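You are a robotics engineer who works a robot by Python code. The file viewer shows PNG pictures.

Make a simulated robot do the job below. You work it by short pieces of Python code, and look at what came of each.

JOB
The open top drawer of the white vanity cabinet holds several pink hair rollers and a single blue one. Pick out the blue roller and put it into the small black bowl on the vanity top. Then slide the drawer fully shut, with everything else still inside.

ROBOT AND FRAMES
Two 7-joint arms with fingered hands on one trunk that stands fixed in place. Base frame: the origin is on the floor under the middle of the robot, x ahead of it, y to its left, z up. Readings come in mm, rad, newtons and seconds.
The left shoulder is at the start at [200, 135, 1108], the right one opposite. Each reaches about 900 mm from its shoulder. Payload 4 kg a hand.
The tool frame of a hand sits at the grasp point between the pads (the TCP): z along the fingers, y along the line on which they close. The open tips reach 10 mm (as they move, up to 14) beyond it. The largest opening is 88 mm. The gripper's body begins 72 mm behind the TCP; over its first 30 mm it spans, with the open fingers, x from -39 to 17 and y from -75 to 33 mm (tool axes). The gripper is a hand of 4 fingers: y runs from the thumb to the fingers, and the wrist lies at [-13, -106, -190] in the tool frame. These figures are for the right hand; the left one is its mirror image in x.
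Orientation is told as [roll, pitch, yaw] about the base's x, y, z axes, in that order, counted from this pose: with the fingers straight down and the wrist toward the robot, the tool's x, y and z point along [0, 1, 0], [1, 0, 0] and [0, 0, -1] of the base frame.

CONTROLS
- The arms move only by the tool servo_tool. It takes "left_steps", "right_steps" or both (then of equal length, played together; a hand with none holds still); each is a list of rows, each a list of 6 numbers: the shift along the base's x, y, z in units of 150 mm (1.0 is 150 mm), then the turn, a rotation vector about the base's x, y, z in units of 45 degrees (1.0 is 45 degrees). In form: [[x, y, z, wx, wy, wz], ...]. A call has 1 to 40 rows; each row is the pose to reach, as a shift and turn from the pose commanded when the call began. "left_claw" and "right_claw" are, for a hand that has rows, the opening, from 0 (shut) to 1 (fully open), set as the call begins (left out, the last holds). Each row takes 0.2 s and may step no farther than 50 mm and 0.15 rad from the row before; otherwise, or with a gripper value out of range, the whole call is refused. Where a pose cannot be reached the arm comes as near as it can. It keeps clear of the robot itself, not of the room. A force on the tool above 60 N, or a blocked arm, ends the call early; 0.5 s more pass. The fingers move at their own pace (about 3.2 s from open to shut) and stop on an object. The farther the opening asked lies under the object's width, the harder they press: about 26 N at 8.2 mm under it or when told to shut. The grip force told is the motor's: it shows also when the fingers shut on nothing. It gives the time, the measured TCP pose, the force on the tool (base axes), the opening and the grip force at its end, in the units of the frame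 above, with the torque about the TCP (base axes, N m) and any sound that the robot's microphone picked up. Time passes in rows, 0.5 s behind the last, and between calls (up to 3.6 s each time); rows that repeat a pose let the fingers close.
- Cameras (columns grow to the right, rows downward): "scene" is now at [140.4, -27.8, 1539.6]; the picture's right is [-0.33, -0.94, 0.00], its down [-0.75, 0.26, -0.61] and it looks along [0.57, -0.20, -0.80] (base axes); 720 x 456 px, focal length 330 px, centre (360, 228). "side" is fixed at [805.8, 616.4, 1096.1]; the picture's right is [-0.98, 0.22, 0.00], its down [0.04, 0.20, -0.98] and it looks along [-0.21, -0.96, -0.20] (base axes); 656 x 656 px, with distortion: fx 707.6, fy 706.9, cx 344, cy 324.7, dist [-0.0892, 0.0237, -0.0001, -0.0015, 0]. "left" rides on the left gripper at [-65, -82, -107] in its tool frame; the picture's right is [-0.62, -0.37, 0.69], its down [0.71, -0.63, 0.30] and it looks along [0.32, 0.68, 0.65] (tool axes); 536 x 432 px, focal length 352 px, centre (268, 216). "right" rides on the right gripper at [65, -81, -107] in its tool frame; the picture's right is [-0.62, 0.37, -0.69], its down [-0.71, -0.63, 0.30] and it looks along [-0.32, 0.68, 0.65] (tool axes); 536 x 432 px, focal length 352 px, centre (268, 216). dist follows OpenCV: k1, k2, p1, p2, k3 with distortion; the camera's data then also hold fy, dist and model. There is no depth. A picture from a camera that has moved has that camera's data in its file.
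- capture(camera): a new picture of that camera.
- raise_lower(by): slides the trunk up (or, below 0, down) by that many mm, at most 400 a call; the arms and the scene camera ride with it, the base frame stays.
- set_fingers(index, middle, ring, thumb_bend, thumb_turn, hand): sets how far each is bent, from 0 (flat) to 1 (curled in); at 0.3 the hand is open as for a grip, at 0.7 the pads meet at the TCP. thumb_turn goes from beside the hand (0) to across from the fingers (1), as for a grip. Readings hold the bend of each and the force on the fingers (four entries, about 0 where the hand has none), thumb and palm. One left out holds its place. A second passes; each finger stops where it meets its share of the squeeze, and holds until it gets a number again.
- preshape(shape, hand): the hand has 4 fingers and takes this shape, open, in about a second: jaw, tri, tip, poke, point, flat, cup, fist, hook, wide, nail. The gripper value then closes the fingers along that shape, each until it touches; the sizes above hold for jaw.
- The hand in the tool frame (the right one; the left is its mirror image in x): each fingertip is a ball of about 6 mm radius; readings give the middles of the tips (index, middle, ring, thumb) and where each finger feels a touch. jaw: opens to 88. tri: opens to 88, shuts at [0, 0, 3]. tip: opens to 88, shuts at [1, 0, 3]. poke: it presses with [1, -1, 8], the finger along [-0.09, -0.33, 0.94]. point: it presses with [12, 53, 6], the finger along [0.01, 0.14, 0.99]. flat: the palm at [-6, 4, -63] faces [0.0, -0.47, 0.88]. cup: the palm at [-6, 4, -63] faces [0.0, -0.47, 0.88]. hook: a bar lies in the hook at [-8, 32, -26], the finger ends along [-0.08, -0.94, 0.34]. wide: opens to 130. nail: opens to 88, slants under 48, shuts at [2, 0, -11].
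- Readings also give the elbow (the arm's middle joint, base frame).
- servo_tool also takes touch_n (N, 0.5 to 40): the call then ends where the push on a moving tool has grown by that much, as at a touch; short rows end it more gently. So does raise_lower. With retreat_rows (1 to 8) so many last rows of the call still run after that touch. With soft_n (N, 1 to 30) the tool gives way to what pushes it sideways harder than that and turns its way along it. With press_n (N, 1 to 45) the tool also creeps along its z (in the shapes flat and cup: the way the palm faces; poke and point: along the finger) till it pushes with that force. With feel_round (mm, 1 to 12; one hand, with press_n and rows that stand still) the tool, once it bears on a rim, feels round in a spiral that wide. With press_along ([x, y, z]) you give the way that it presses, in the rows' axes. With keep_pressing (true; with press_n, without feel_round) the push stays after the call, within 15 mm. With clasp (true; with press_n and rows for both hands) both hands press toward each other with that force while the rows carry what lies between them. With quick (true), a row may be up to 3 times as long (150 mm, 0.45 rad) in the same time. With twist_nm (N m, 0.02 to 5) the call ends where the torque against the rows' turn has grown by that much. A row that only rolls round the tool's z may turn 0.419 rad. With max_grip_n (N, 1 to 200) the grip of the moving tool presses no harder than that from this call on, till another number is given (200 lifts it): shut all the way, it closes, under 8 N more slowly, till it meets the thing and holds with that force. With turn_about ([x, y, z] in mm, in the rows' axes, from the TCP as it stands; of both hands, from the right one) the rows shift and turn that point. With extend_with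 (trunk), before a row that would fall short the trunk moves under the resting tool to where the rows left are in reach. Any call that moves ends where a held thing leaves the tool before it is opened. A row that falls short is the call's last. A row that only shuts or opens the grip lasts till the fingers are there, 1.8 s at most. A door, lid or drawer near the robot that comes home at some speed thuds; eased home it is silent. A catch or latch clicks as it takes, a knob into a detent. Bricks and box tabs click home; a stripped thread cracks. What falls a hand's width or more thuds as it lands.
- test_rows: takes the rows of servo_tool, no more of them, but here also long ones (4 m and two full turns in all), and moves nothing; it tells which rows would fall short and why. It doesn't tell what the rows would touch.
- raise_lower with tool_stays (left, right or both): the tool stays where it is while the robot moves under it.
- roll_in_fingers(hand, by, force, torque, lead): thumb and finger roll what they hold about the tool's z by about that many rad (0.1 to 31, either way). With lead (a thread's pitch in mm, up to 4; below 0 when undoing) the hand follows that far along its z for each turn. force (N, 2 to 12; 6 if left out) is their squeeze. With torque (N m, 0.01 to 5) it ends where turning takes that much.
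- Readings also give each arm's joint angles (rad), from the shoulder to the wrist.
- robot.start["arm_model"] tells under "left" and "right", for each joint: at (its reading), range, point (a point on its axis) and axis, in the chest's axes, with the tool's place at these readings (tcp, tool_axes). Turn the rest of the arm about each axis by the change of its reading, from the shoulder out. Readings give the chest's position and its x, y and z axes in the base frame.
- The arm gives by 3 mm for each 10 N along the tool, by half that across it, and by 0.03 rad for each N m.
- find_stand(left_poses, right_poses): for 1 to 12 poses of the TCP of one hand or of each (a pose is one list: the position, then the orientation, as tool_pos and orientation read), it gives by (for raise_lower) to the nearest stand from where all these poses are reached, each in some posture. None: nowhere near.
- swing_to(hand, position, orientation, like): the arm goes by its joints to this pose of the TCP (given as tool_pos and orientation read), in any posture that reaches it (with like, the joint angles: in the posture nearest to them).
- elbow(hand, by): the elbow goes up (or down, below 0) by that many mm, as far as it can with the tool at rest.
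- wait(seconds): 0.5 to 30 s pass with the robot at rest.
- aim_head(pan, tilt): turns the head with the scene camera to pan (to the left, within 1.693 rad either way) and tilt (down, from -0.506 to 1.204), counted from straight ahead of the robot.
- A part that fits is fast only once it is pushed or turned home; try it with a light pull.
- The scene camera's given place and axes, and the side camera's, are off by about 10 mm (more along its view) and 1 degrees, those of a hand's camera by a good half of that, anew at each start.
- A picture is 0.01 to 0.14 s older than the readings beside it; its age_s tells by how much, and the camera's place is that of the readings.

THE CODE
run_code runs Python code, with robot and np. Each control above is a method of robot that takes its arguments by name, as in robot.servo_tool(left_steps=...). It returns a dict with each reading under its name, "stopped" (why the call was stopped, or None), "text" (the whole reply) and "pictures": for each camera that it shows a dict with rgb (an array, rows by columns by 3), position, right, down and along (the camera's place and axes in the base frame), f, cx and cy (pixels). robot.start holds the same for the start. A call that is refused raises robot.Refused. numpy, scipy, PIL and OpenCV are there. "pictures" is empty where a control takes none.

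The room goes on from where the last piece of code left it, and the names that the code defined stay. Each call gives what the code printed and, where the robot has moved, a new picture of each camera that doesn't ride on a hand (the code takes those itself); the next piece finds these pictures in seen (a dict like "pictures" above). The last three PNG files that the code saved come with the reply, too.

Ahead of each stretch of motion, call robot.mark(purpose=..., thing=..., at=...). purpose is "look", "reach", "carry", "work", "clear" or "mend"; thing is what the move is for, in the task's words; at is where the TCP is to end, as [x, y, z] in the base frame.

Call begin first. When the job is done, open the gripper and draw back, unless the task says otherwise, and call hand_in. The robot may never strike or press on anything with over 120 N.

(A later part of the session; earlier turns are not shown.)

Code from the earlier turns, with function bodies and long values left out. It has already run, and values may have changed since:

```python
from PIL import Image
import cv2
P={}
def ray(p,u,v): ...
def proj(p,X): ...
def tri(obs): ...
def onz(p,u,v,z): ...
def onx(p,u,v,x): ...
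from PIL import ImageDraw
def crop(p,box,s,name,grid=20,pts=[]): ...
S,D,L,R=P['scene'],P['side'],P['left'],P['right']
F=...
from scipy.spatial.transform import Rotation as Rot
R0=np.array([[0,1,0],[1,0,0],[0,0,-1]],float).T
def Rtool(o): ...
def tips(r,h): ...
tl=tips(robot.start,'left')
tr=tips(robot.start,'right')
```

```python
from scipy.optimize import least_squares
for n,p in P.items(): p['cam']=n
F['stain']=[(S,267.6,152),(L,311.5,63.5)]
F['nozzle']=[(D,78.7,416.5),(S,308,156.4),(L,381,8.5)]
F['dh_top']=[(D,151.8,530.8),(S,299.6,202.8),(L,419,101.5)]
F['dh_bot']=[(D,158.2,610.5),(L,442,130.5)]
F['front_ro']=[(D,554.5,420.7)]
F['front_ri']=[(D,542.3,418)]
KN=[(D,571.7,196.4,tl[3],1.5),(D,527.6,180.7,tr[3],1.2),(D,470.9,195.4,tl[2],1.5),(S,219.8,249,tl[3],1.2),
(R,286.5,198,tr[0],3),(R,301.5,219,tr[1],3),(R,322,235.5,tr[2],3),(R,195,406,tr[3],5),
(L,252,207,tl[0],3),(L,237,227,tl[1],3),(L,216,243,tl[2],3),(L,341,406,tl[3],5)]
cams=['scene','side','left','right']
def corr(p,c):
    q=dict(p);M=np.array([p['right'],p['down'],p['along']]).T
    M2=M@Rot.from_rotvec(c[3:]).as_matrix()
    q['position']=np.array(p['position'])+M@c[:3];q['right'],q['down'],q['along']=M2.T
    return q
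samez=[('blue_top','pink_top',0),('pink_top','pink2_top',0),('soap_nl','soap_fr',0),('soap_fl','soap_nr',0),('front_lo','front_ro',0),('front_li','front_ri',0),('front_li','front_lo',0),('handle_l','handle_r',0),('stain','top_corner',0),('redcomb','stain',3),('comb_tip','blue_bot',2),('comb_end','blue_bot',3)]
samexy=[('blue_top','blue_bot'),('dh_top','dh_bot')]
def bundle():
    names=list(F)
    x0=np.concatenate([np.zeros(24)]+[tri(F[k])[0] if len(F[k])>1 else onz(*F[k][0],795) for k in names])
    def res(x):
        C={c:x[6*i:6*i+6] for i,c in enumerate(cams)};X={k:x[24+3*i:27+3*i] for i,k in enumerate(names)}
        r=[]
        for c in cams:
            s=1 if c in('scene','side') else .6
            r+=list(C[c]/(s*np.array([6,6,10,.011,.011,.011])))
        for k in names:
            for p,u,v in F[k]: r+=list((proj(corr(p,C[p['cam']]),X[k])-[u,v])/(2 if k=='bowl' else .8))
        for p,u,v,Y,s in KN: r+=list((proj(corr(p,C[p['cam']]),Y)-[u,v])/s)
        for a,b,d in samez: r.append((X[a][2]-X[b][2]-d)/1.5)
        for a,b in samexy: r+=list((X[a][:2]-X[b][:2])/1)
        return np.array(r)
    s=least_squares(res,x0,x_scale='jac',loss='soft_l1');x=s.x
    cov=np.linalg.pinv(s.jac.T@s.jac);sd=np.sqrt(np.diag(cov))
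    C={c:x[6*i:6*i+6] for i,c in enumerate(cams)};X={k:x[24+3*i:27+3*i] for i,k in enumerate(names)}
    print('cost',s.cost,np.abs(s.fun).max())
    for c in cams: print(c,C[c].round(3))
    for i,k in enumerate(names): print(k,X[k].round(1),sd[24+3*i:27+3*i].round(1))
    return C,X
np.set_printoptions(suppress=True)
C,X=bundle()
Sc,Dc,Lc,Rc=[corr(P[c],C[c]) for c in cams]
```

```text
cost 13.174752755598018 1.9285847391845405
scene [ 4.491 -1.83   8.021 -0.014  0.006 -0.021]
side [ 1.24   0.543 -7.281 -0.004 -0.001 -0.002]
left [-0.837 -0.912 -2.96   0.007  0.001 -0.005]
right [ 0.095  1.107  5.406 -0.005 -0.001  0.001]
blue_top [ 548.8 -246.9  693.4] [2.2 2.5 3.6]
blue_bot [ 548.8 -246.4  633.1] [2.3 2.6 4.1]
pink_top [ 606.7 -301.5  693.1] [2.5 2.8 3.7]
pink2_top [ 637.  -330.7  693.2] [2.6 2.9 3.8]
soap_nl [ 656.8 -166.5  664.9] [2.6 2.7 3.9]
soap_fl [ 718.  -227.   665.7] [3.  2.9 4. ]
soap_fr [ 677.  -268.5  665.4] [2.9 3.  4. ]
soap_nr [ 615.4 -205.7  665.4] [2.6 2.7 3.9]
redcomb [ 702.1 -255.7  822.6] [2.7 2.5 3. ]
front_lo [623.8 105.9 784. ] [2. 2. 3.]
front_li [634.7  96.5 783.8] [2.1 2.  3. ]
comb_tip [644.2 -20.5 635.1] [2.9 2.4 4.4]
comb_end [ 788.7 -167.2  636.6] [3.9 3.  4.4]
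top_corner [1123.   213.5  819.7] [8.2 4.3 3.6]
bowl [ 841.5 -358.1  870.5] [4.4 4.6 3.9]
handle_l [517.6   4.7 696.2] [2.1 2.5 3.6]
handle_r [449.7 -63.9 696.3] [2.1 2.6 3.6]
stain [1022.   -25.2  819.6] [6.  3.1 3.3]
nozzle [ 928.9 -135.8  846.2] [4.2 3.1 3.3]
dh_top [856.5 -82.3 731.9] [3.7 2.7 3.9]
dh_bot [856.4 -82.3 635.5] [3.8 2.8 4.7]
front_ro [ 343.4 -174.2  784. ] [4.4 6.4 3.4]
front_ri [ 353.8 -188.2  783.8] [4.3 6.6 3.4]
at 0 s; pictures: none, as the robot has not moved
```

```python
A=np.array([1,-1,0])/2**.5;B=np.array([1,1,0])/2**.5;Z=np.array([0,0,1.])
ab=lambda X:np.array([X@A,X@B,X[2]]).round(1)
W=lambda a,b,z:a*A+b*B+z*Z
for k in X: print(k,ab(X[k]))
print('brush',ab(onz(Rc,17.5,186,655)),ab(onz(Sc,374,299,658)))
print('wall top R',[ab(onz(Dc,u,v,755)) for u,v in[(350,415.5),(508,447)]],[ab(onz(Rc,u,v,755)) for u,v in[(0,202),(160,212)]])
print('wall top L',[ab(onz(Dc,u,v,755)) for u,v in[(170,497),(402,574)]])
print('counter edge',[ab(onz(Dc,u,v,819)) for u,v in[(0,526),(270,418)]],[ab(onz(Rc,u,v,819)) for u,v in[(152,40),(180,260)]])
print('pot handle',tri([(Dc,277.5,291),(Rc,275,116)]),tri([(Dc,235,288),(Rc,310,125)]))
print('pot rim',[ab(onz(Dc,u,v,955)) for u,v in[(239,271),(388,271),(313,261),(313,281)]],[ab(onz(Rc,u,v,955)) for u,v in[(259,200),(298,146),(270,162),(298,306)]])
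print('bowl rim',[ab(onz(Dc,u,v,870)) for u,v in[(119.5,346),(210.5,341.5),(165,333.5),(165,354)]],[ab(onz(Rc,u,v,870)) for u,v in[(264,61),(254,77),(303,110),(260,97)]])
print('stand',[onz(Sc,u,v,z) for z in (850,900,950) for u,v in[(228,402),(372,353)]],[onz(Dc,575,314,z) for z in (850,900,950)])
state={h:dict(p=np.array(robot.start[h+'_tool_pos'],float),R=Rot.identity()) for h in('left','right')}
def mkrows(h,pts,Rend=None,n=None,speed=30,ease=True):
    # smooth path from the commanded pose through the control points (Bezier)
    p0=state[h]['p'];cp=np.array([p0]+[np.array(p,float) for p in pts])
    from math import comb
    t=np.linspace(0,1,400);m=len(cp)-1
    cur=sum(comb(m,i)*((1-t)**(m-i)*t**i)[:,None]*cp[i] for i in range(m+1))
    s=np.r_[0,np.cumsum(np.linalg.norm(np.diff(cur,axis=0),axis=1))]
    rv=np.zeros(3) if Rend is None else (Rend*state[h]['R'].inv()).as_rotvec()
    if n is None: n=int(max(2,np.ceil(s[-1]/speed),np.ceil(np.linalg.norm(rv)/.09)))
    q=np.arange(1,n+1)/n
    if ease: q=q*q*(3-2*q)*.8+.2*q
    ps=np.array([np.interp(q*s[-1],s,cur[:,i]) for i in range(3)]).T
    return [list((p-p0)/150)+list(rv*f/(np.pi/4)) for p,f in zip(ps,q)]
Rg=Rot.from_euler('z',-np.pi/4)
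pre=W(562.6,215.5,770)
rows=mkrows('right',[W(562.6,215.5,1000),pre],Rg)
print(len(rows),robot.test_rows(right_steps=rows)['text'])
def row(h,p,Rr): return list((p-state[h]['p'])/150)+list((Rr*state[h]['R'].inv()).as_rotvec()/(np.pi/4))
print(robot.test_rows(right_steps=rows+[row('right',p,Rg) for p in [W(562.6,215.5,675),W(562,230,900),W(700,330,960),W(848,343,940),W(848,343,865)]])['text'])
for pit in (0,-.3,-.6):
  for h in ('left','right'):
    Rp=Rot.from_euler('xyz',[0,pit,-np.pi/4])
    print(h,pit,robot.test_rows(**{h+'_steps':[row(h,p,Rp) for p in [W(300,320,880),W(300,320,696),W(450,320,696),W(625,320,696)]]})['text'])
```

```text
blue_top [562.7 213.5 693.4]
blue_bot [562.3 213.8 633.1]
pink_top [642.2 215.8 693.1]
pink2_top [684.2 216.6 693.2]
soap_nl [582.2 346.7 664.9]
soap_fl [668.2 347.1 665.7]
soap_fr [668.6 288.9 665.4]
soap_nr [580.6 289.7 665.4]
redcomb [677.3 315.6 822.6]
front_lo [366.2 516.  784. ]
front_li [380.6 517.  783.8]
comb_tip [470.  441.  635.1]
comb_end [675.9 439.5 636.6]
top_corner [643.1 945.  819.7]
bowl [848.2 341.8 870.5]
handle_l [362.7 369.3 696.2]
handle_r [363.2 272.8 696.3]
stain [740.5 704.8 819.6]
nozzle [752.9 560.8 846.2]
dh_top [663.8 547.5 731.9]
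dh_bot [663.7 547.4 635.5]
front_ro [366.  119.6 784. ]
front_ri [383.3 117.1 783.8]
brush [508.3 205.6 655. ] [506.4 206.7 658. ]
wall top R [array([650.4, 174.4, 755. ]), array([410.5, 170.6, 755. ])] [array([474.3, 144.3, 755. ]), array([661.2, 146. , 755. ])]
wall top L [array([671.5, 512.2, 755. ]), array([385.6, 511.3, 755. ])]
counter edge [array([645.8, 723.6, 819. ]), array([627.3, 389.6, 819. ])] [array([640.6, 389.1, 819. ]), array([644.9,  61.4, 819. ])]
pot handle (array([ 682.6, -362.6,  938. ]), [1.1, 1.1]) (array([ 739.8, -411.2,  938.1]), [0.5, 0.5])
pot rim [array([847.7, 183.3, 955. ]), array([654.6,  58. , 955. ]), array([827.6,  12.6, 955. ]), array([690. , 209.6, 955. ])] [array([661. ,  93.9, 955. ]), array([749.7, 175.9, 955. ]), array([689.9, 142.6, 955. ]), array([689.7, -18.1, 955. ])]
bowl rim [array([894.6, 383.3, 870. ]), array([807.8, 294.3, 870. ]), array([900.8, 292.5, 870. ]), array([808.2, 380.6, 870. ])] [array([824.8, 397.8, 870. ]), array([790.2, 351.4, 870. ]), array([910. , 326.6, 870. ]), array([795.3, 315.2, 870. ])]
stand [array([317. , 152.5, 850. ]), array([ 316.9, -129.4,  850. ]), array([304.4, 138.8, 900. ]), array([ 304.3, -122.5,  900. ]), array([291.8, 125.2, 950. ]), array([ 291.8, -115.5,  950. ])] [array([ 106.6, -534.9,  850. ]), array([ 248.2, -300.4,  900. ]), array([389.8, -65.9, 950. ])]
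15 right hand would fall short: row 4, 5, 6, 7, 8, 9, 10, 11, 12, 13, 14, 15 (row 4: joint 4 at its end (1 is at the shoulder); short by 25.0 mm and 0.052 rad; another posture of the arm reaches the last pose; with extend_with the robot looks for a place from which the rows are in reach)
right fingertips at the last pose, as now bent (base frame): [[588.0, -276.0, 768.0], [579.0, -286.0, 767.0], [569.0, -296.0, 770.0], [515.0, -209.0, 769.0]]
right hand would fall short: row 4, 5, 6, 7, 8, 9, 10, 11, 12, 13, 14, 15, 16, 17, 18 (row 4: joint 4 at its end (1 is at the shoulder); short by 25.0 mm and 0.052 rad; another posture of the arm reaches the last pose; with extend_with the robot looks for a place from which the rows are in reach)
right fingertips at the last pose, as now bent (base frame): [[880.0, -388.0, 863.0], [871.0, -398.0, 862.0], [861.0, -408.0, 865.0], [807.0, -321.0, 864.0]]
left 0 left hand would fall short: row 1, 2, 3, 4 (row 1: joint 4 at its end (1 is at the shoulder); short by 212.0 mm and 0.716 rad; another posture of the arm reaches the last pose; with extend_with the robot looks for a place from which the rows are in reach)
left fingertips at the last pose, as now bent (base frame): [[698.0, -254.0, 694.0], [709.0, -245.0, 693.0], [719.0, -235.0, 696.0], [632.0, -181.0, 695.0]]
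right 0 right hand would fall short: row 1, 2, 3, 4 (row 1: joint 4 at its end (1 is at the shoulder); short by 410.0 mm and 0.733 rad; another posture of the arm reaches the last pose; with extend_with the robot looks for a place from which the rows are in reach)
right fingertips at the last pose, as now bent (base frame): [[706.0, -246.0, 694.0], [697.0, -257.0, 693.0], [687.0, -267.0, 696.0], [633.0, -180.0, 695.0]]
left -0.3 left hand would fall short: row 1, 2, 3, 4 (row 1: joint 4 at its end (1 is at the shoulder); short by 218.0 mm and 0.768 rad; another posture of the arm reaches the last pose; with extend_with the robot looks for a place from which the rows are in reach)
left fingertips at the last pose, as now bent (base frame): [[697.0, -253.0, 708.0], [708.0, -244.0, 708.0], [717.0, -233.0, 710.0], [633.0, -182.0, 680.0]]
right -0.3 right hand would fall short: row 1, 2, 3, 4 (row 1: joint 4 at its end (1 is at the shoulder); short by 413.0 mm and 0.785 rad; another posture of the arm reaches the last pose; with extend_with the robot looks for a place from which the rows are in reach)
right fingertips at the last pose, as now bent (base frame): [[705.0, -245.0, 709.0], [696.0, -256.0, 708.0], [685.0, -265.0, 711.0], [634.0, -181.0, 680.0]]
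left -0.6 left hand would fall short: row 1, 2, 3, 4 (row 1: joint 4 at its end (1 is at the shoulder); short by 222.0 mm and 0.908 rad; another posture of the arm reaches the last pose; with extend_with the robot looks for a place from which the rows are in reach)
left fingertips at the last pose, as now bent (base frame): [[693.0, -249.0, 722.0], [704.0, -240.0, 721.0], [713.0, -229.0, 724.0], [638.0, -187.0, 667.0]]
right -0.6 right hand would fall short: row 1, 2, 3, 4 (row 1: joint 4 at its end (1 is at the shoulder); short by 415.0 mm and 0.925 rad; another posture of the arm reaches the last pose; with extend_with the robot looks for a place from which the rows are in reach)
right fingertips at the last pose, as now bent (base frame): [[701.0, -241.0, 722.0], [692.0, -252.0, 722.0], [681.0, -261.0, 724.0], [639.0, -186.0, 667.0]]
at 0 s; pictures: scene, side
```

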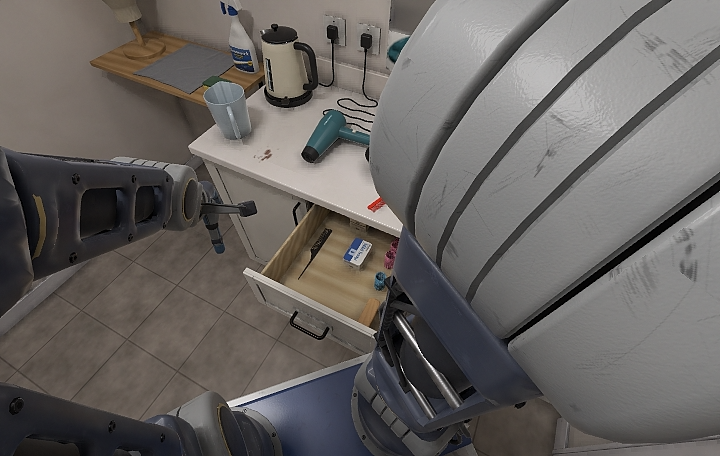

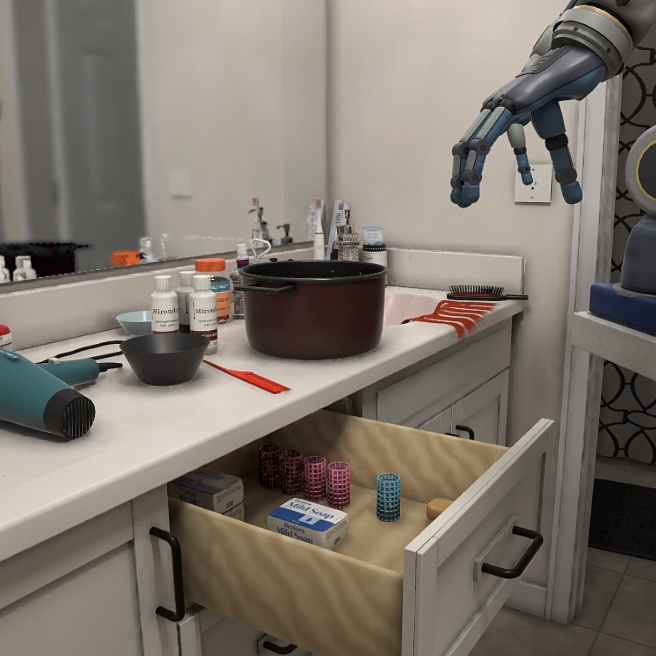

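```python
AM=robot.start['arm_model']
def fk(h,q,chest=np.array([200.4,-.1,1108.5])):
    m=AM[h];Rm=np.eye(3);t=np.zeros(3);pts=[]
    for i in range(7):
        p=np.array(m['point'][i]);ax=np.array(m['axis'][i]);ax/=np.linalg.norm(ax)
        pts.append(Rm@p+t+chest)
        Ri=Rot.from_rotvec(ax*(q[i]-m['at'][i])).as_matrix()
        t=t+Rm@(p-Ri@p);Rm=Rm@Ri
    return Rm@np.array(m['tcp'])+t+chest,Rm@np.array(m['tool_axes']).T,np.array(pts)
def ik(h,p,Rr,q0,chest=np.array([200.4,-.1,1108.5])):
    lo,hi=np.array(AM[h]['range']).T;Rt=Rr.as_matrix()@R0
    def f(q):
        x,Rm,_=fk(h,q,chest)
        return np.r_[x-p,300*Rot.from_matrix(Rm@Rt.T).as_rotvec(),3*(q-q0)]
    s=least_squares(f,np.clip(q0,lo+.021,hi-.021),bounds=(lo+.02,hi-.02))
    return s.x,np.linalg.norm(s.fun[:6])
for j4 in (2.565,2.5,2.4,.035,.5):
    q=np.array(AM['right']['at']);q[3]=j4;_,_,pp=fk('right',q);print(j4,np.linalg.norm(pp[5]-pp[1]))
def sim(h,rows,q=None,dz=0,every=1):
    q=np.array(AM[h]['at']) if q is None else q
    ch=np.array([200.4,-.1,1108.5+dz])
    for i,r in enumerate(rows):
        p=state[h]['p']+150*np.array(r[:3]);Rr=Rot.from_rotvec(np.array(r[3:])*np.pi/4)*state[h]['R']
        q,e=ik(h,p,Rr,q,ch);pp=fk(h,q,ch)[2]
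        if i%every==0 or i==len(rows)-1: print(i+1,ab(p),q.round(2),round(e,1),'el',pp[3].round(),'wr',pp[5].round())
    return q
q=sim('right',rows)
for yaw in (-45,-30,-15,0,20):
    o=[0,0,np.radians(yaw)]
    print(yaw,robot.find_stand(right_poses=[list(W(562.6,215.5,z))+o for z in (675,780,900)]+[list(W(848,343,z))+o for z in (865,940)])['text'])
```

```text
2.565 267.19392610378804
2.5 287.2963597035143
2.4 317.6882072196676
0.035 681.1643669841458
0.5 677.228484043327
1 [ 508.7    4.8 1090.2] [ 1.11 -0.16 -0.2   2.48  0.85  0.82 -1.89] 0.0 el [ 183. -119. 1471.] wr [ 257. -367. 1280.]
2 [ 512.7   20.4 1082.8] [ 1.08 -0.17 -0.16  2.51  0.91  0.75 -1.86] 0.0 el [ 183. -117. 1470.] wr [ 271. -355. 1273.]
3 [ 518.1   41.5 1071.8] [ 1.04 -0.16 -0.11  2.55  0.98  0.65 -1.83] 2.3 el [ 185. -119. 1471.] wr [ 290. -342. 1263.]
4 [ 524.5   66.4 1056.7] [ 0.95 -0.12 -0.07  2.55  1.05  0.55 -1.75] 13.6 el [ 193. -131. 1471.] wr [ 319. -333. 1254.]
5 [ 531.4   93.5 1037.3] [ 0.82 -0.06 -0.05  2.55  1.17  0.41 -1.71] 23.6 el [ 208. -148. 1471.] wr [ 353. -319. 1240.]
6 [ 538.4  120.9 1013.4] [ 0.68  0.03 -0.05  2.55  1.46  0.26 -1.83] 30.6 el [ 235. -166. 1468.] wr [ 387. -301. 1218.]
7 [545.  146.6 985.1] [ 0.31  0.15 -0.28  2.55  2.14  0.21 -2.33] 33.6 el [ 280. -172. 1460.] wr [ 418. -278. 1189.]
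8 [550.7 168.9 953.1] [-0.04  0.32 -0.55  2.55  2.57  0.32 -2.55] 32.0 el [ 344. -149. 1441.] wr [ 441. -254. 1153.]
9 [555.2 186.6 918.9] [-0.18  0.5  -0.6   2.55  2.79  0.45 -2.56] 26.2 el [ 399. -120. 1411.] wr [ 455. -232. 1114.]
10 [558.5 199.5 884.3] [-0.34  0.71 -0.71  2.55  2.84  0.59 -2.37] 16.7 el [ 448.  -72. 1364.] wr [ 459. -213. 1075.]
11 [560.6 207.8 851.4] [-0.49  0.93 -0.8   2.55  2.84  0.71 -2.12] 5.0 el [ 480.  -15. 1305.] wr [ 456. -198. 1041.]
12 [561.8 212.5 822. ] [-0.59  1.11 -0.84  2.52  2.84  0.77 -1.9 ] 0.0 el [ 492.   27. 1248.] wr [ 458. -190. 1012.]
13 [562.4 214.7 797.7] [-0.65  1.24 -0.85  2.48  2.84  0.78 -1.74] 0.0 el [ 495.   53. 1203.] wr [ 462. -184.  988.]
14 [562.6 215.4 780. ] [-0.68  1.33 -0.85  2.45  2.84  0.78 -1.62] 0.0 el [ 493.   68. 1171.] wr [ 465. -181.  970.]
15 [562.6 215.5 770. ] [-0.71  1.38 -0.86  2.43  2.84  0.77 -1.55] 0.0 el [ 490.   76. 1154.] wr [ 466. -180.  960.]
-45 by: 0.0
-30 by: 100.0
-15 by: 100.0
0 by: 0.0
20 by: 0.0
at 0 s; pictures: scene, side
```

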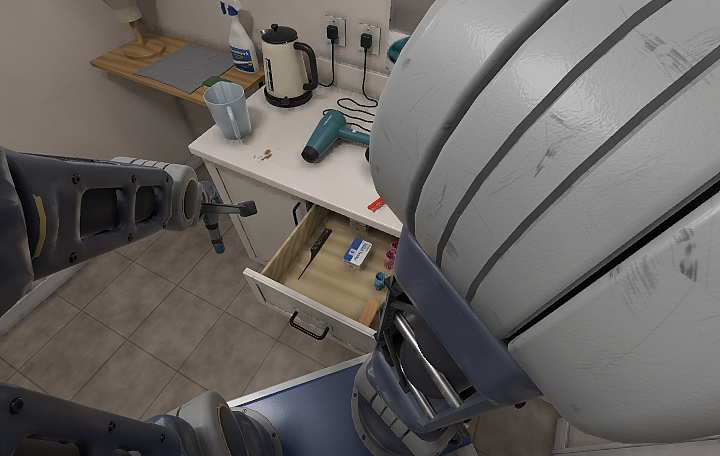

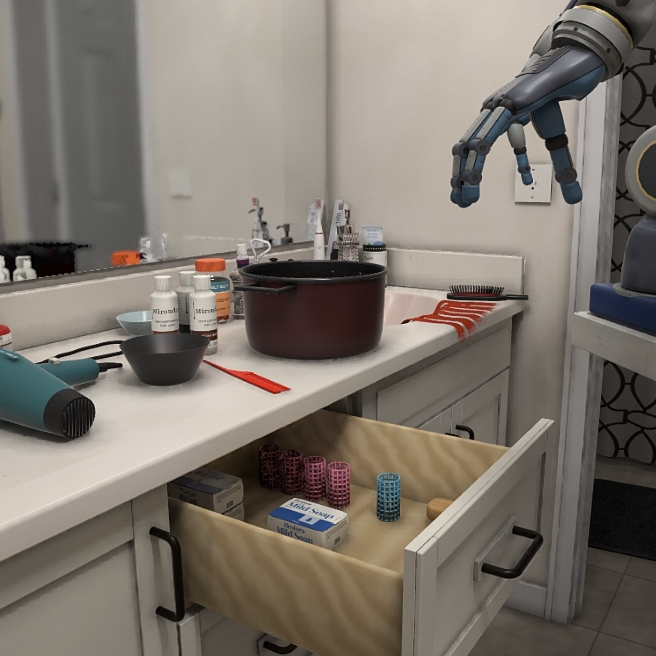

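```python
q0=np.array(robot.start['right_joint angles'])
def ik_post(h,p,Rr,qs,dz=0):
    q=np.array(qs,float)
    for _ in range(3): q,e=ik(h,p,Rr,q,np.array([200.4,-.1,1108.5+dz]))
    return q,e
for yaw,pit in ((-45,0),(-35,0),(-45,8),(-35,8)):
    Rg=Rot.from_euler('xyz',[0,np.radians(pit),np.radians(yaw)])
    q1,e=ik_post('right',W(562.6,215.5,790),Rg,[.3,1.2,0,2.4,0,-.8,0])
    print(yaw,pit,q1.round(2),e)
    rows=[]
    for s in np.linspace(0,1,17)[1:]:
        q=q0+(q1-q0)*s;x,Rm,pp=fk('right',q);Rr=Rot.from_matrix(Rm@R0.T)
        rows.append(row('right',x,Rr))
        if pit==0 and yaw==-45: print(ab(x),np.degrees(Rr.as_euler('xyz')).round(),pp[3].round(),pp[5].round())
    print(robot.test_rows(right_steps=rows+[row('right',p,Rg) for p in [W(562.6,215.5,675),W(562.6,215.5,760),W(570,260,900),W(700,330,960),W(848,343,940),W(848,343,865)]])['text'])
```

```text
-45 0 [ 0.19  0.92  0.02  2.46  0.5  -0.85  0.16] 2.011795773456497e-08
[ 514.6   -1.1 1071.8] [ 2.  5. -4.] [ 194. -141. 1471.] [ 271. -378. 1269.]
[ 523.5    3.4 1048.9] [ 4.  9. -8.] [ 207. -161. 1470.] [ 295. -381. 1252.]
[ 532.     9.1 1026.4] [  4.  13. -13.] [ 224. -180. 1468.] [ 318. -380. 1234.]
[ 540.2   16.1 1004.5] [  3.  16. -17.] [ 242. -197. 1463.] [ 341. -377. 1216.]
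[548.   24.4 983.1] [  1.  19. -21.] [ 262. -212. 1457.] [ 362. -371. 1197.]
[555.4  34.2 962.3] [ -1.  20. -25.] [ 283. -224. 1450.] [ 383. -362. 1177.]
[562.3  45.4 942. ] [ -4.  21. -29.] [ 306. -233. 1441.] [ 402. -351. 1157.]
[568.5  58.2 922.3] [ -6.  20. -33.] [ 329. -240. 1431.] [ 419. -337. 1137.]
[573.9  72.7 903.2] [ -8.  19. -36.] [ 353. -243. 1419.] [ 434. -322. 1117.]
[578.2  88.8 884.7] [ -9.  17. -39.] [ 377. -244. 1405.] [ 447. -304. 1097.]
[581.1 106.7 866.9] [ -9.  14. -41.] [ 401. -242. 1390.] [ 457. -285. 1077.]
[582.3 126.1 849.8] [ -9.  12. -42.] [ 424. -237. 1374.] [ 464. -265. 1057.]
[581.4 147.  833.5] [ -8.   9. -44.] [ 446. -229. 1357.] [ 469. -244. 1037.]
[578.  169.1 818. ] [ -6.   5. -44.] [ 466. -219. 1339.] [ 471. -223. 1017.]
[571.8 192.1 803.5] [ -3.   3. -45.] [ 485. -206. 1320.] [ 470. -201.  998.]
[562.6 215.5 790. ] [  0.  -0. -45.] [ 502. -191. 1299.] [ 466. -180.  980.]
every row is in reach
right fingertips at the last pose, as now bent (base frame): [[880.0, -388.0, 863.0], [871.0, -398.0, 862.0], [861.0, -408.0, 865.0], [807.0, -321.0, 864.0]]
-35 0 [ 0.24  0.92  0.01  2.48  0.3  -0.89  0.11] 8.19091892973345e-09
every row is in reach
right fingertips at the last pose, as now bent (base frame): [[885.0, -380.0, 863.0], [878.0, -393.0, 862.0], [870.0, -404.0, 865.0], [801.0, -328.0, 864.0]]
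-45 8 [ 0.2   0.87 -0.02  2.41  0.44 -0.61  0.15] 3.788917307888819e-08
every row is in reach
right fingertips at the last pose, as now bent (base frame): [[880.0, -387.0, 856.0], [870.0, -398.0, 855.0], [861.0, -408.0, 858.0], [807.0, -321.0, 871.0]]
-35 8 [ 0.25  0.87 -0.02  2.42  0.26 -0.64  0.1 ] 1.61048412133004e-08
every row is in reach
right fingertips at the last pose, as now bent (base frame): [[884.0, -380.0, 856.0], [877.0, -392.0, 855.0], [869.0, -404.0, 858.0], [801.0, -328.0, 871.0]]
at 0 s; pictures: scene, side
```

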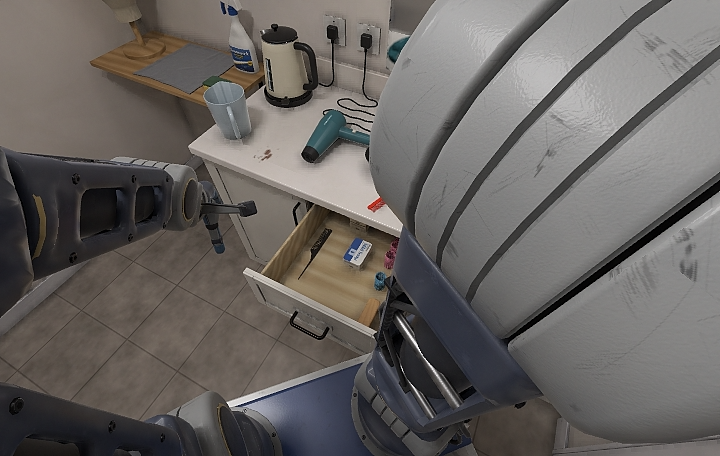

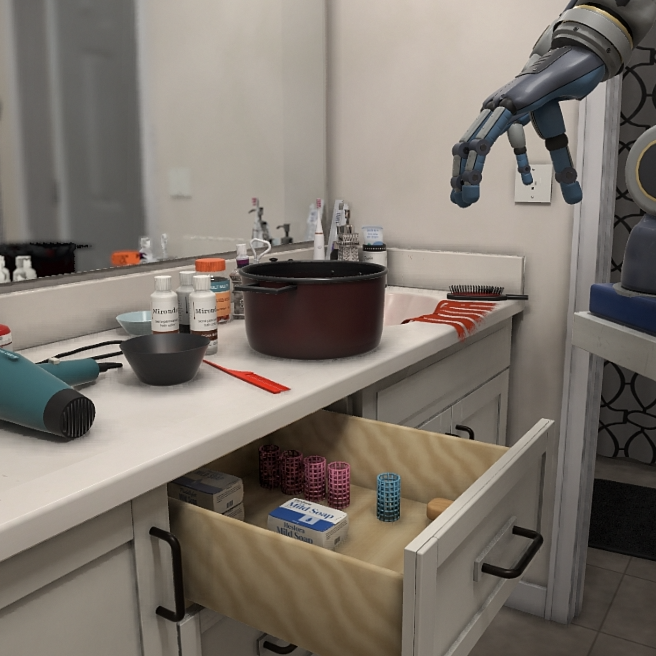

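```python
Rg=Rot.from_euler('xyz',[0,0,-np.pi/4])
pre=W(560,215.5,752)
q1,e=ik_post('right',pre,Rg,[.3,1.2,0,2.4,0,-.8,0])
n=20;rows=[]
for t in np.arange(1,n+1)/n:
    s=.7*t*t*(3-2*t)+.3*t
    q=q0+(q1-q0)*s;x,Rm,pp=fk('right',q);Rr=Rot.from_matrix(Rm@R0.T)
    a_lin=506.4+(560-506.4)*s
    x=x-A*(x@A-a_lin)*.8
    rows.append(row('right',x,Rr))
    wr=x+Rm@np.array([-13,-106,-190])
    print(ab(x),np.degrees(Rr.as_euler('xyz')).round(),'knuckle',ab(x+Rm@np.array([0,48,-42])),round(np.linalg.norm(wr-[200,-135,1108])))
T=robot.test_rows(right_steps=rows+[row('right',p,Rg) for p in [W(562.6,215.5,675),W(562.6,215.5,760),W(570,260,900),W(700,330,960),W(848,343,940),W(848,343,865)]])['text'];print(T)
def go(h,rows,**k):
    r=robot.servo_tool(**{h+'_steps':rows},**k)
    if r['stopped'] is None:
        state[h]['p']=state[h]['p']+150*np.array(rows[-1][:3]);state[h]['R']=Rot.from_rotvec(np.array(rows[-1][3:])*np.pi/4)*state[h]['R']
    else:
        state[h]['p']=np.array(r[h+'_tool_pos']);state[h]['R']=Rot.from_euler('xyz',r[h+'_orientation'])
    print(r['text']);print('ab',ab(np.array(r[h+'_tool_pos'])),'cmd',ab(state[h]['p']))
    return r
if T.startswith('every'):
    robot.mark(purpose='reach',thing='blue roller',at=[550,-245,675])
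    r=go('right',rows,right_claw=.66)
    R1=robot.capture(camera='right')['pictures']['right'];R1['cam']='right'
    crop(corr(R1,C['right']),(0,0,536,432),2,'a.png',40,[X['blue_top'],X['blue_bot'],X['pink_top']])
```

```text
[ 507.7   -3.8 1087.1] [ 1.  2. -1.] knuckle [ 543.7   29.6 1127.8] 300
[ 510.    -3.  1075.3] [ 2.  4. -4.] knuckle [ 548.9   29.5 1113.9] 299
[ 512.9   -1.4 1060.2] [ 3.  7. -6.] knuckle [ 555.2   29.9 1096.2] 296
[ 516.3    1.2 1042.4] [ 3. 10. -9.] knuckle [ 562.1   31.1 1075.2] 294
[ 520.1    5.2 1022.3] [  3.  14. -13.] knuckle [ 569.2   33.2 1051.8] 290
[ 524.2   10.8 1000.5] [  2.  17. -17.] knuckle [ 576.2   36.7 1026.9] 286
[528.6  18.2 977.4] [  1.  19. -21.] knuckle [ 582.9   41.9 1001.2] 282
[533.1  27.8 953.6] [ -2.  21. -25.] knuckle [589.   49.  975.6] 279
[537.5  39.6 929.5] [ -5.  22. -30.] knuckle [594.6  58.4 950.9] 275
[541.9  53.7 905.6] [ -7.  21. -34.] knuckle [599.5  70.3 927.4] 273
[545.9  70.  882.2] [ -9.  19. -37.] knuckle [603.5  84.6 905.5] 272
[549.6  88.1 859.8] [-10.  17. -40.] knuckle [606.6 100.9 885.4] 274
[552.8 107.5 838.8] [-11.  14. -42.] knuckle [608.8 118.6 867.2] 277
[555.3 127.6 819.5] [-10.  11. -43.] knuckle [610.1 137.  850.8] 282
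[557.3 147.4 802.2] [ -9.   8. -44.] knuckle [610.6 155.1 836.4] 288
[558.6 166.1 787.2] [ -7.   6. -44.] knuckle [610.4 172.  823.9] 294
[559.4 182.9 774.6] [ -5.   4. -44.] knuckle [609.9 187.  813.4] 301
[559.8 197.  764.5] [ -3.   2. -45.] knuckle [609.2 199.5 804.8] 307
[560.  208.1 757. ] [ -1.   1. -45.] knuckle [608.5 209.1 798.3] 312
[560.  215.5 752. ] [  0.  -0. -45.] knuckle [608.  215.5 794. ] 315
every row is in reach
right fingertips at the last pose, as now bent (base frame): [[880.0, -388.0, 863.0], [871.0, -398.0, 862.0], [861.0, -408.0, 865.0], [807.0, -321.0, 864.0]]
clock: 5.2
left_tool_pos: [539.3, 81.1, 1084.0]
left_orientation: [0.0, 0.004, 0.001]
left_contact_force: [0.4, 0.8, -0.4]
left_torque: [0.03, 0.01, -0.02]
left_width: 87.6
left_finger_force: 0.0
left_shape: jaw
left_bend: [0.3, 0.3, 0.3, 0.3, 0.97]
left_finger forces: [0.0, 0.1, 0.1, 0.1, 0.0, 0.1]
left_fingertips: [[-4.9, 48.9, 2.5], [8.9, 49.6, 3.4], [23.6, 50.0, 0.3], [-0.3, -50.2, 0.8]]
left_joint angles: [0.216, -0.166, 0.358, 2.499, -0.218, 0.164, 0.36]
left_elbow: [178.6, 114.8, 1470.2]
right_tool_pos: [549.1, -243.0, 751.3]
right_orientation: [-0.001, 0.003, -0.785]
right_contact_force: [0.4, 0.6, -0.3]
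right_torque: [-0.04, 0.01, 0.01]
right_width: 60.1
right_finger_force: 0.0
right_shape: jaw
right_bend: [0.44, 0.44, 0.43, 0.43, 1.0]
right_finger forces: [0.0, 0.0, 0.1, 0.1, 0.1, 0.0]
right_fingertips: [[4.6, 34.6, 4.5], [-8.7, 35.2, 3.6], [-22.7, 36.4, -0.2], [-0.2, -34.4, 2.9]]
right_joint angles: [0.663, 1.154, 0.48, 2.412, 0.59, -1.173, -0.276]
right_elbow: [481.8, -329.3, 1225.4]
right joints allow a turn about the tool's z of: [5.411, -4.887]
trunk travel left (down, up): [-563.0, 207.0]
chest position: [200.8, -0.2, 1108.7]
chest axes: [[1.0, 0.0, -0.0013], [0.0, 1.0, 0.0002], [0.0013, -0.0002, 1.0]]
head pan, tilt: [-0.335, 0.92]
ab [560.1 216.4 751.3] cmd [560.  215.5 752. ]
at 5 s; pictures: scene, side, a.png
```

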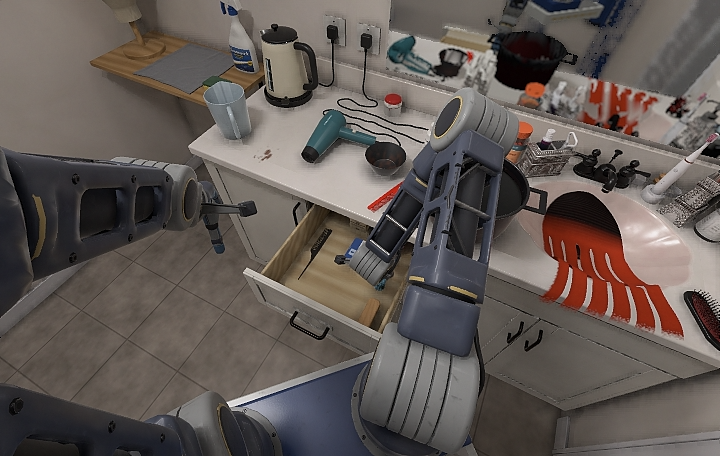

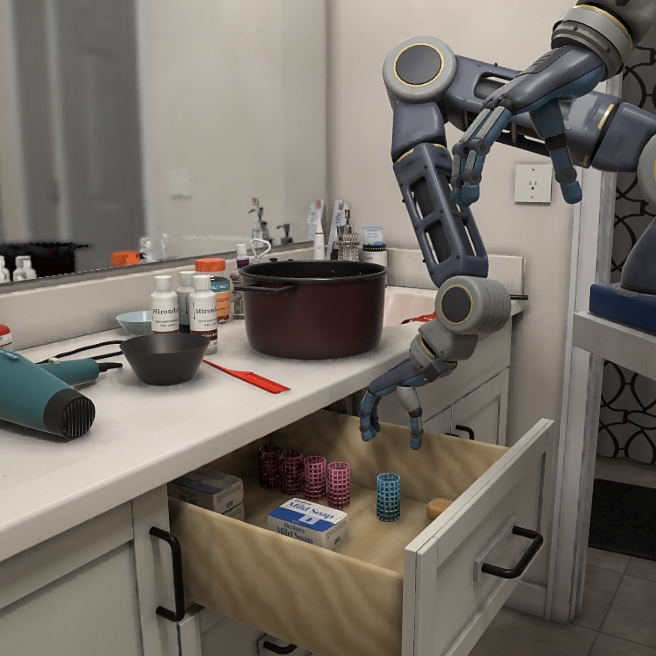

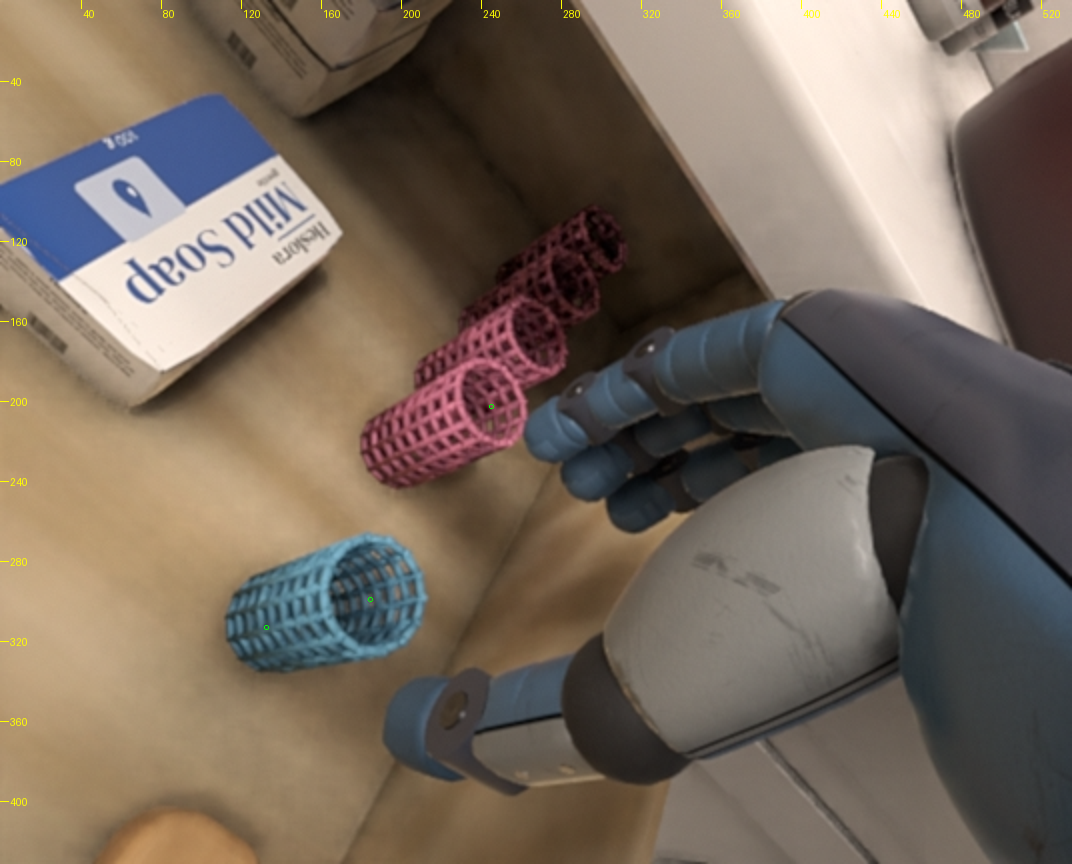

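```python
S1,D1=seen['scene'],seen['side'];S1['cam']='scene';D1['cam']='side'
t1=tips(r,'right')
crop(corr(D1,C['side']),(340,390,460,530),7,'a.png',10,list(t1)+[X['blue_top'],X['blue_bot']])
circ=lambda c,rad,n=24:[np.array(c)+rad*np.array([np.cos(t),np.sin(t),0]) for t in np.linspace(0,2*np.pi,n,endpoint=False)]
crop(corr(S1,C['scene']),(340,120,440,220),9,'b.png',10,circ(X['bowl'],60))
crop(corr(D1,C['side']),(105,310,230,400),8,'c.png',10,circ(X['bowl'],60))
```

```text
at 5 s; pictures: a.png, b.png, c.png
```

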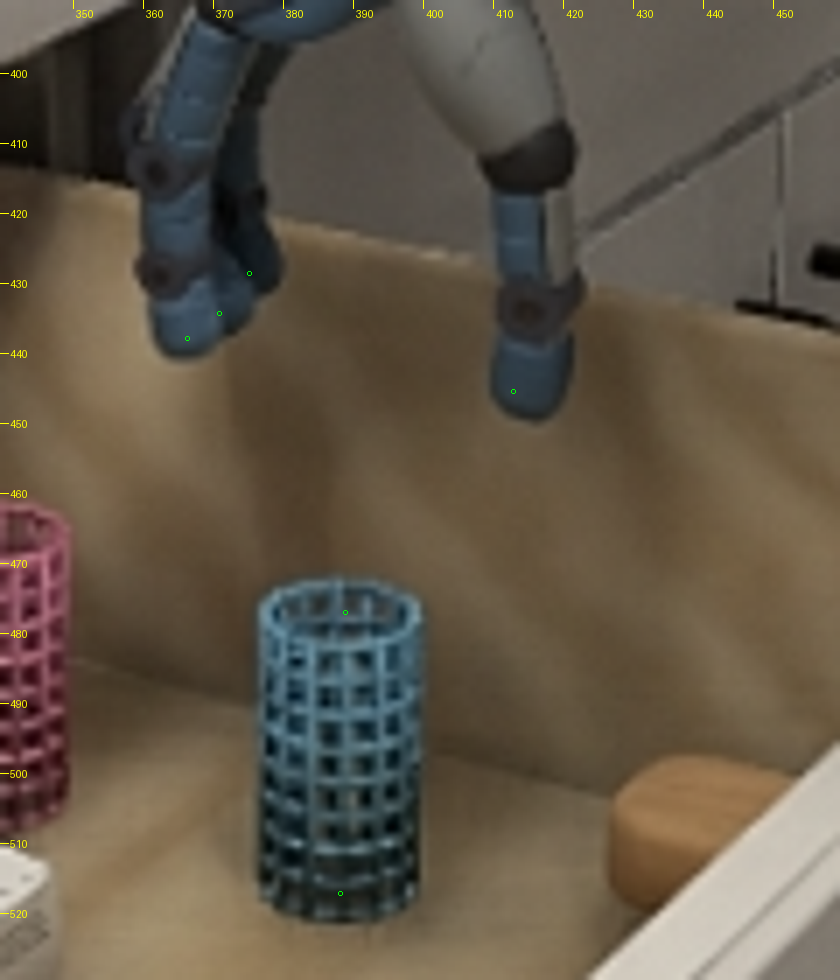

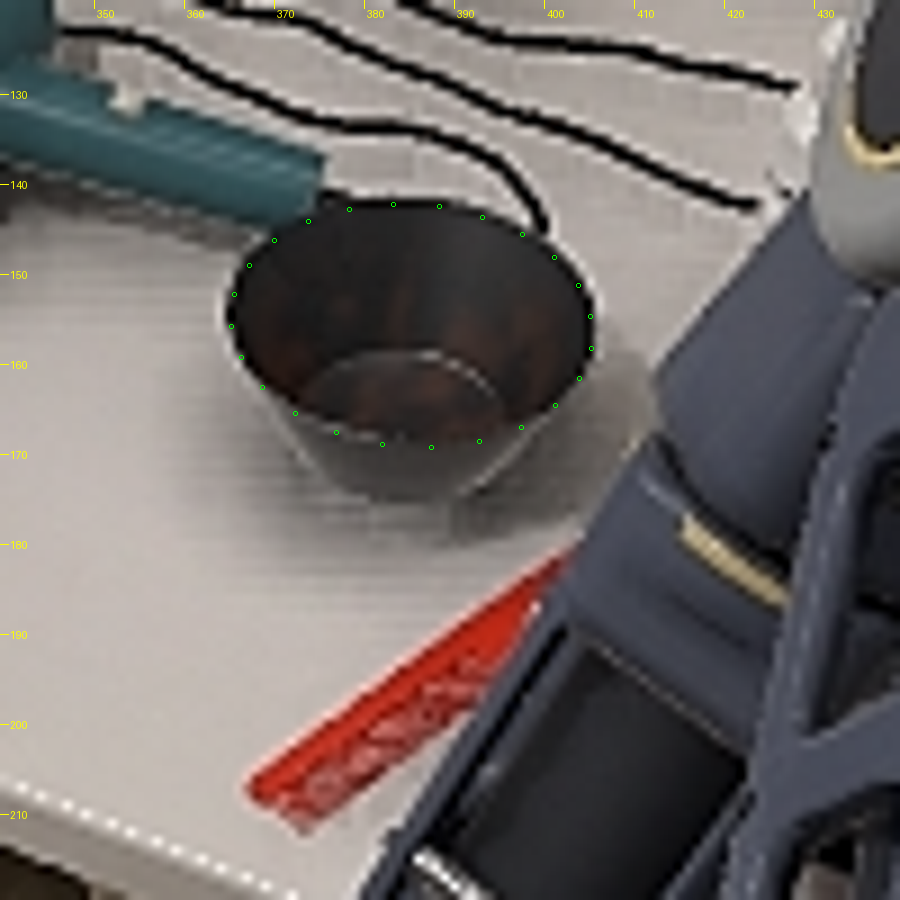

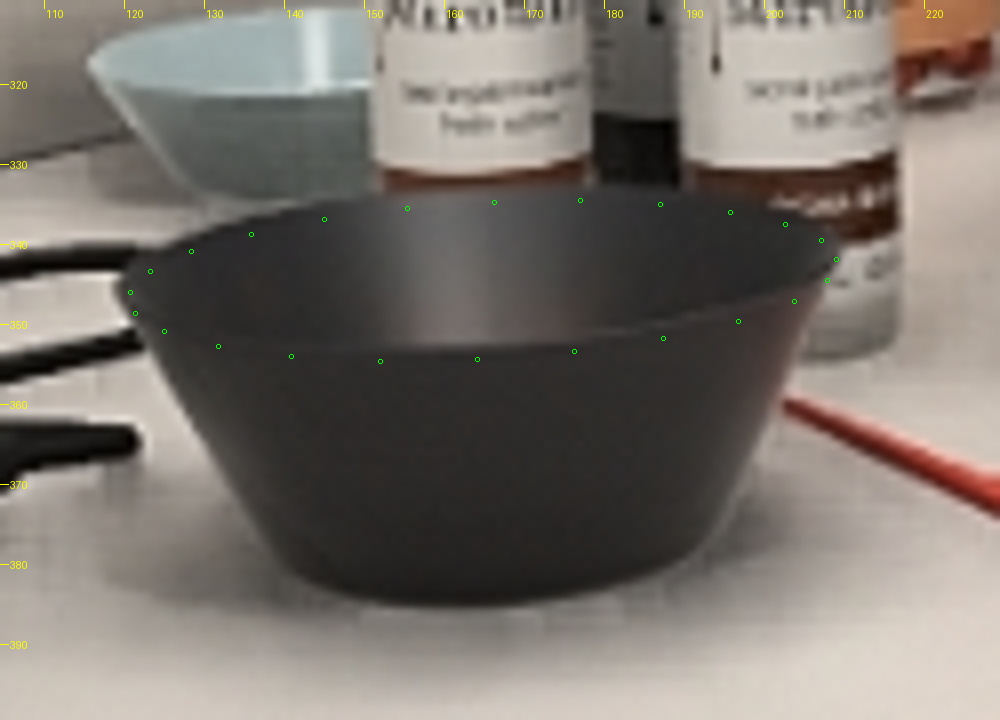

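```python
F['blue_top'].append((R1,187.7,298));F['blue_bot'].append((R1,133.5,311.5));F['pink_top'].append((R1,245.3,202.5));F['pink2_top'].append((R1,268.5,169.5))
F['soap_fl'].append((R1,110,46));F['soap_fr'].append((R1,172,117.5));F['soap_nr'].append((R1,80,187))
F['bowl']=[(D,164.3,342.8),(R,278.5,93),(S1,385.2,154.8)]
KN+=[(D1,366.5,436,t1[0],1.2),(D1,415.5,444.5,t1[3],1.5),(R1,275,218.5,t1[0],3),(R1,293.5,238,t1[1],3),(R1,316,254,t1[2],3),(R1,215,363,t1[3],5)]
C,X=bundle()
Sc,Dc,Lc,Rc=[corr(P[c],C[c]) for c in cams]
for k in X: print(k,ab(X[k]))
R1c=corr(R1,C['right'])
print('wall foot',[ab(onz(R1c,u,v,X['blue_bot'][2])) for u,v in[(172,430),(273,243)]],'back',ab(onz(R1c,310,167,X['blue_bot'][2])))
crop(R1c,(80,230,260,380),6,'a.png',20,circ(X['blue_top'],16)+circ(X['blue_bot'],16))
```

```text
cost 20.440390385963745 1.9073077623162225
scene [ 4.547 -1.425  5.803 -0.013  0.007 -0.021]
side [ 0.316  0.203 -9.888 -0.005 -0.001 -0.   ]
left [-0.888 -0.649 -3.068  0.008  0.001 -0.005]
right [-2.048  0.561  4.759 -0.007  0.005 -0.004]
blue_top [ 549.5 -249.   691.1] [0.7 1.6 1.8]
blue_bot [ 549.7 -248.1  629.9] [0.7 1.6 2.1]
pink_top [ 607.9 -303.2  690.5] [0.8 1.8 1.7]
pink2_top [ 637.6 -333.1  690.5] [1.  2.1 1.8]
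soap_nl [ 658.  -168.5  662.4] [1.3 1.9 2.1]
soap_fl [ 719.5 -230.   663.4] [1.3 1.6 2. ]
soap_fr [ 678.5 -271.2  663.1] [1.2 1.8 2.1]
soap_nr [ 617.2 -208.   663.1] [0.9 1.5 2. ]
redcomb [ 703.2 -257.   821.2] [1.3 1.9 1.7]
front_lo [624.8 105.8 782.4] [1.3 1.3 1.8]
front_li [635.7  96.3 782.3] [1.3 1.3 1.8]
comb_tip [645.7 -21.5 631.9] [1.9 1.8 2.6]
comb_end [ 791.  -169.2  633.4] [2.3 2.1 2.6]
top_corner [1126.5  213.4  818.4] [6.8 3.3 2.7]
bowl [ 844.  -359.8  870.3] [3.1 4.  3. ]
handle_l [518.1   4.  693.9] [1.5 2.  2.1]
handle_r [450.  -64.8 693.9] [1.5 2.1 2.1]
stain [1025.1  -26.3  818.3] [4.4 2.6 2.2]
nozzle [ 931.3 -137.3  845.4] [2.1 2.7 2. ]
dh_top [858.8 -83.7 730.3] [1.7 2.2 2.2]
dh_bot [858.7 -83.7 633.2] [1.8 2.2 2.7]
front_ro [ 343.9 -173.9  782.4] [4.  6.4 2.4]
front_ri [ 354.4 -187.9  782.3] [3.9 6.5 2.4]
blue_top [564.6 212.5 691.1]
blue_bot [564.1 213.2 629.9]
pink_top [644.3 215.5 690.5]
pink2_top [686.4 215.3 690.5]
soap_nl [584.4 346.1 662.4]
soap_fl [671.4 346.1 663.4]
soap_fr [671.6 288.  663.1]
soap_nr [583.5 289.4 663.1]
redcomb [679.  315.5 821.2]
front_lo [367.  516.6 782.4]
front_li [381.4 517.6 782.3]
comb_tip [471.8 441.4 631.9]
comb_end [679.  439.7 633.4]
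top_corner [645.6 947.5 818.4]
bowl [851.2 342.4 870.3]
handle_l [363.5 369.2 693.9]
handle_r [364.  272.4 693.9]
stain [743.5 706.3 818.3]
nozzle [755.6 561.4 845.4]
dh_top [666.4 548.1 730.3]
dh_bot [666.4 548.  633.2]
front_ro [366.2 120.2 782.4]
front_ri [383.5 117.8 782.3]
wall foot [array([524.2, 147.2, 629.9]), array([696.2, 145.5, 629.9])] back [826.1 149.3 629.9]
at 5 s; pictures: a.png
```

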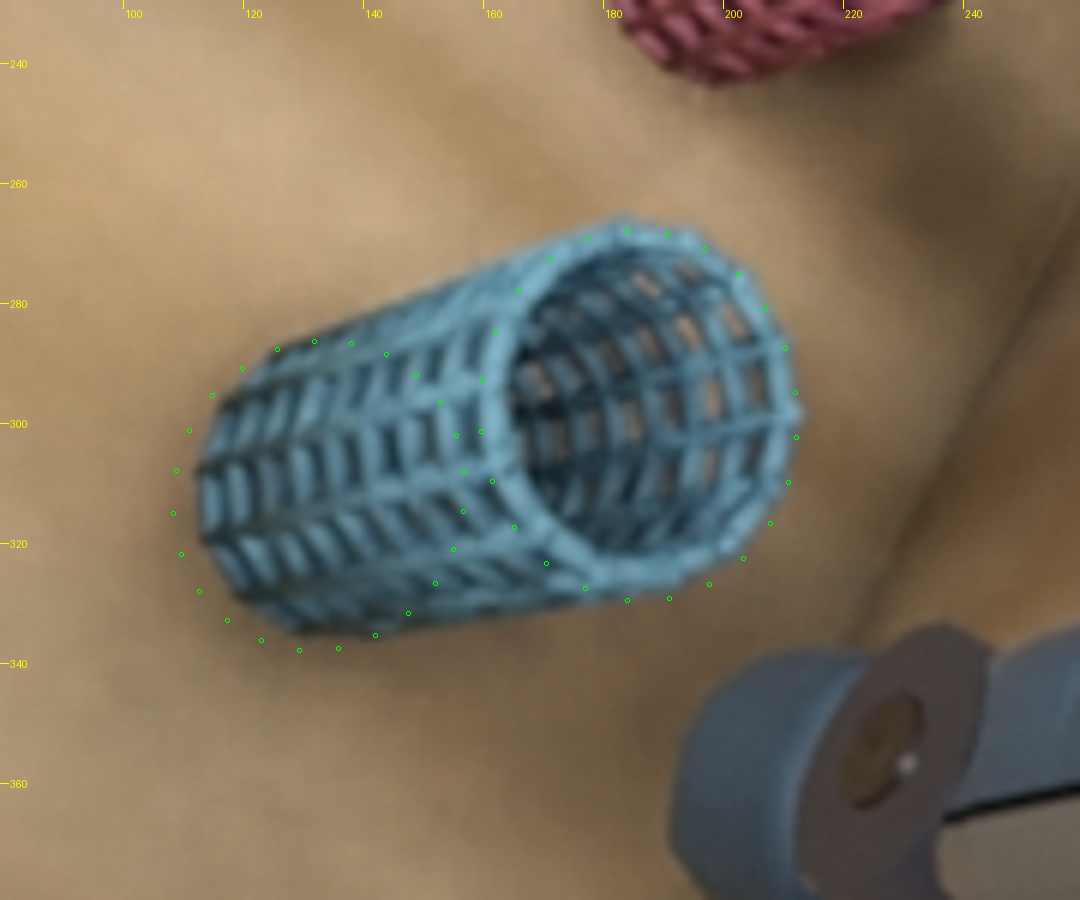

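```python
def go(h,rows,**k):
    r=robot.servo_tool(**{h+'_steps':rows},**k)
    if r['stopped'] is None:
        state[h]['p']=state[h]['p']+150*np.array(rows[-1][:3]);state[h]['R']=Rot.from_rotvec(np.array(rows[-1][3:])*np.pi/4)*state[h]['R']
    else:
        state[h]['p']=np.array(r[h+'_tool_pos']);state[h]['R']=Rot.from_euler('xyz',r[h+'_orientation'])
    o='left_' if h=='right' else 'right_'
    print('\n'.join(l for l in r['text'].split('\n') if not l.startswith(o) and not l.startswith('chest ax') and not l.startswith('head')));print('stopped',r['stopped'],'ab',ab(np.array(r[h+'_tool_pos'])),'cmd',ab(state[h]['p']))
    return r
g=W(564.2,213.6,673)
robot.mark(purpose='reach',thing='blue roller',at=list(g.round()))
r=go('right',mkrows('right',[W(564.2,213.6,725),g],n=6))
if r['stopped'] is None and np.linalg.norm(r['right_contact_force'])<3:
    r=go('right',[[0]*6],right_claw=0,max_grip_n=9)
R2=robot.capture(camera='right')['pictures']['right'];R2['cam']='right'
crop(corr(R2,C['right']),(0,0,536,432),2,'a.png',40,circ(X['blue_top'],16))
```

```text
clock: 6.8
right_tool_pos: [549.9, -246.7, 673.1]
right_orientation: [-0.001, 0.005, -0.785]
right_contact_force: [0.4, 0.6, -0.5]
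right_torque: [0.01, -0.01, -0.03]
right_width: 60.1
right_finger_force: 0.0
right_shape: jaw
right_bend: [0.44, 0.44, 0.43, 0.43, 1.0]
right_finger forces: [0.1, 0.0, 0.1, 0.1, 0.0, 0.0]
right_fingertips: [[4.6, 34.6, 4.5], [-8.7, 35.2, 3.6], [-22.7, 36.4, -0.2], [-0.2, -34.4, 2.9]]
right_joint angles: [0.635, 1.379, 0.396, 2.244, 0.475, -1.211, -0.246]
right_elbow: [498.2, -335.5, 1140.6]
right joints allow a turn about the tool's z of: [5.411, -1.571]
trunk travel left (down, up): [-563.0, 207.0]
chest position: [200.9, -0.2, 1108.1]
stopped None ab [563.3 214.4 673.1] cmd [564.2 213.6 673. ]
clock: 9.0
right_tool_pos: [549.9, -246.7, 673.4]
right_orientation: [-0.001, 0.005, -0.785]
right_contact_force: [-0.1, 1.0, 0.6]
right_mean force: [0.15, 0.09, 0.02]
right_torque: [0.03, 0.01, 0.02]
right_width: 21.9
right_finger_force: 9.1
right_shape: jaw
right_bend: [0.6, 0.61, 0.67, 0.57, 1.0]
right_finger forces: [5.0, 2.8, 0.1, 0.0, 8.0, 0.0]
right_fingertips: [[5.9, 16.0, 4.5], [-8.7, 16.0, 2.8], [-23.6, 10.0, -0.3], [-0.3, -20.9, 2.9]]
right_touch: [[4.2, 12.7, 4.0], [-7.8, 11.5, 3.1], -, [-1.1, -17.4, 3.4]]
right_joint angles: [0.635, 1.379, 0.396, 2.244, 0.475, -1.211, -0.246]
right_elbow: [496.9, -337.0, 1145.5]
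right joints allow a turn about the tool's z of: [5.411, -1.571]
trunk travel left (down, up): [-563.0, 207.0]
chest position: [200.8, -0.2, 1108.1]
stopped None ab [563.3 214.4 673.4] cmd [564.2 213.6 673. ]
at 9 s; pictures: scene, side, a.png
```

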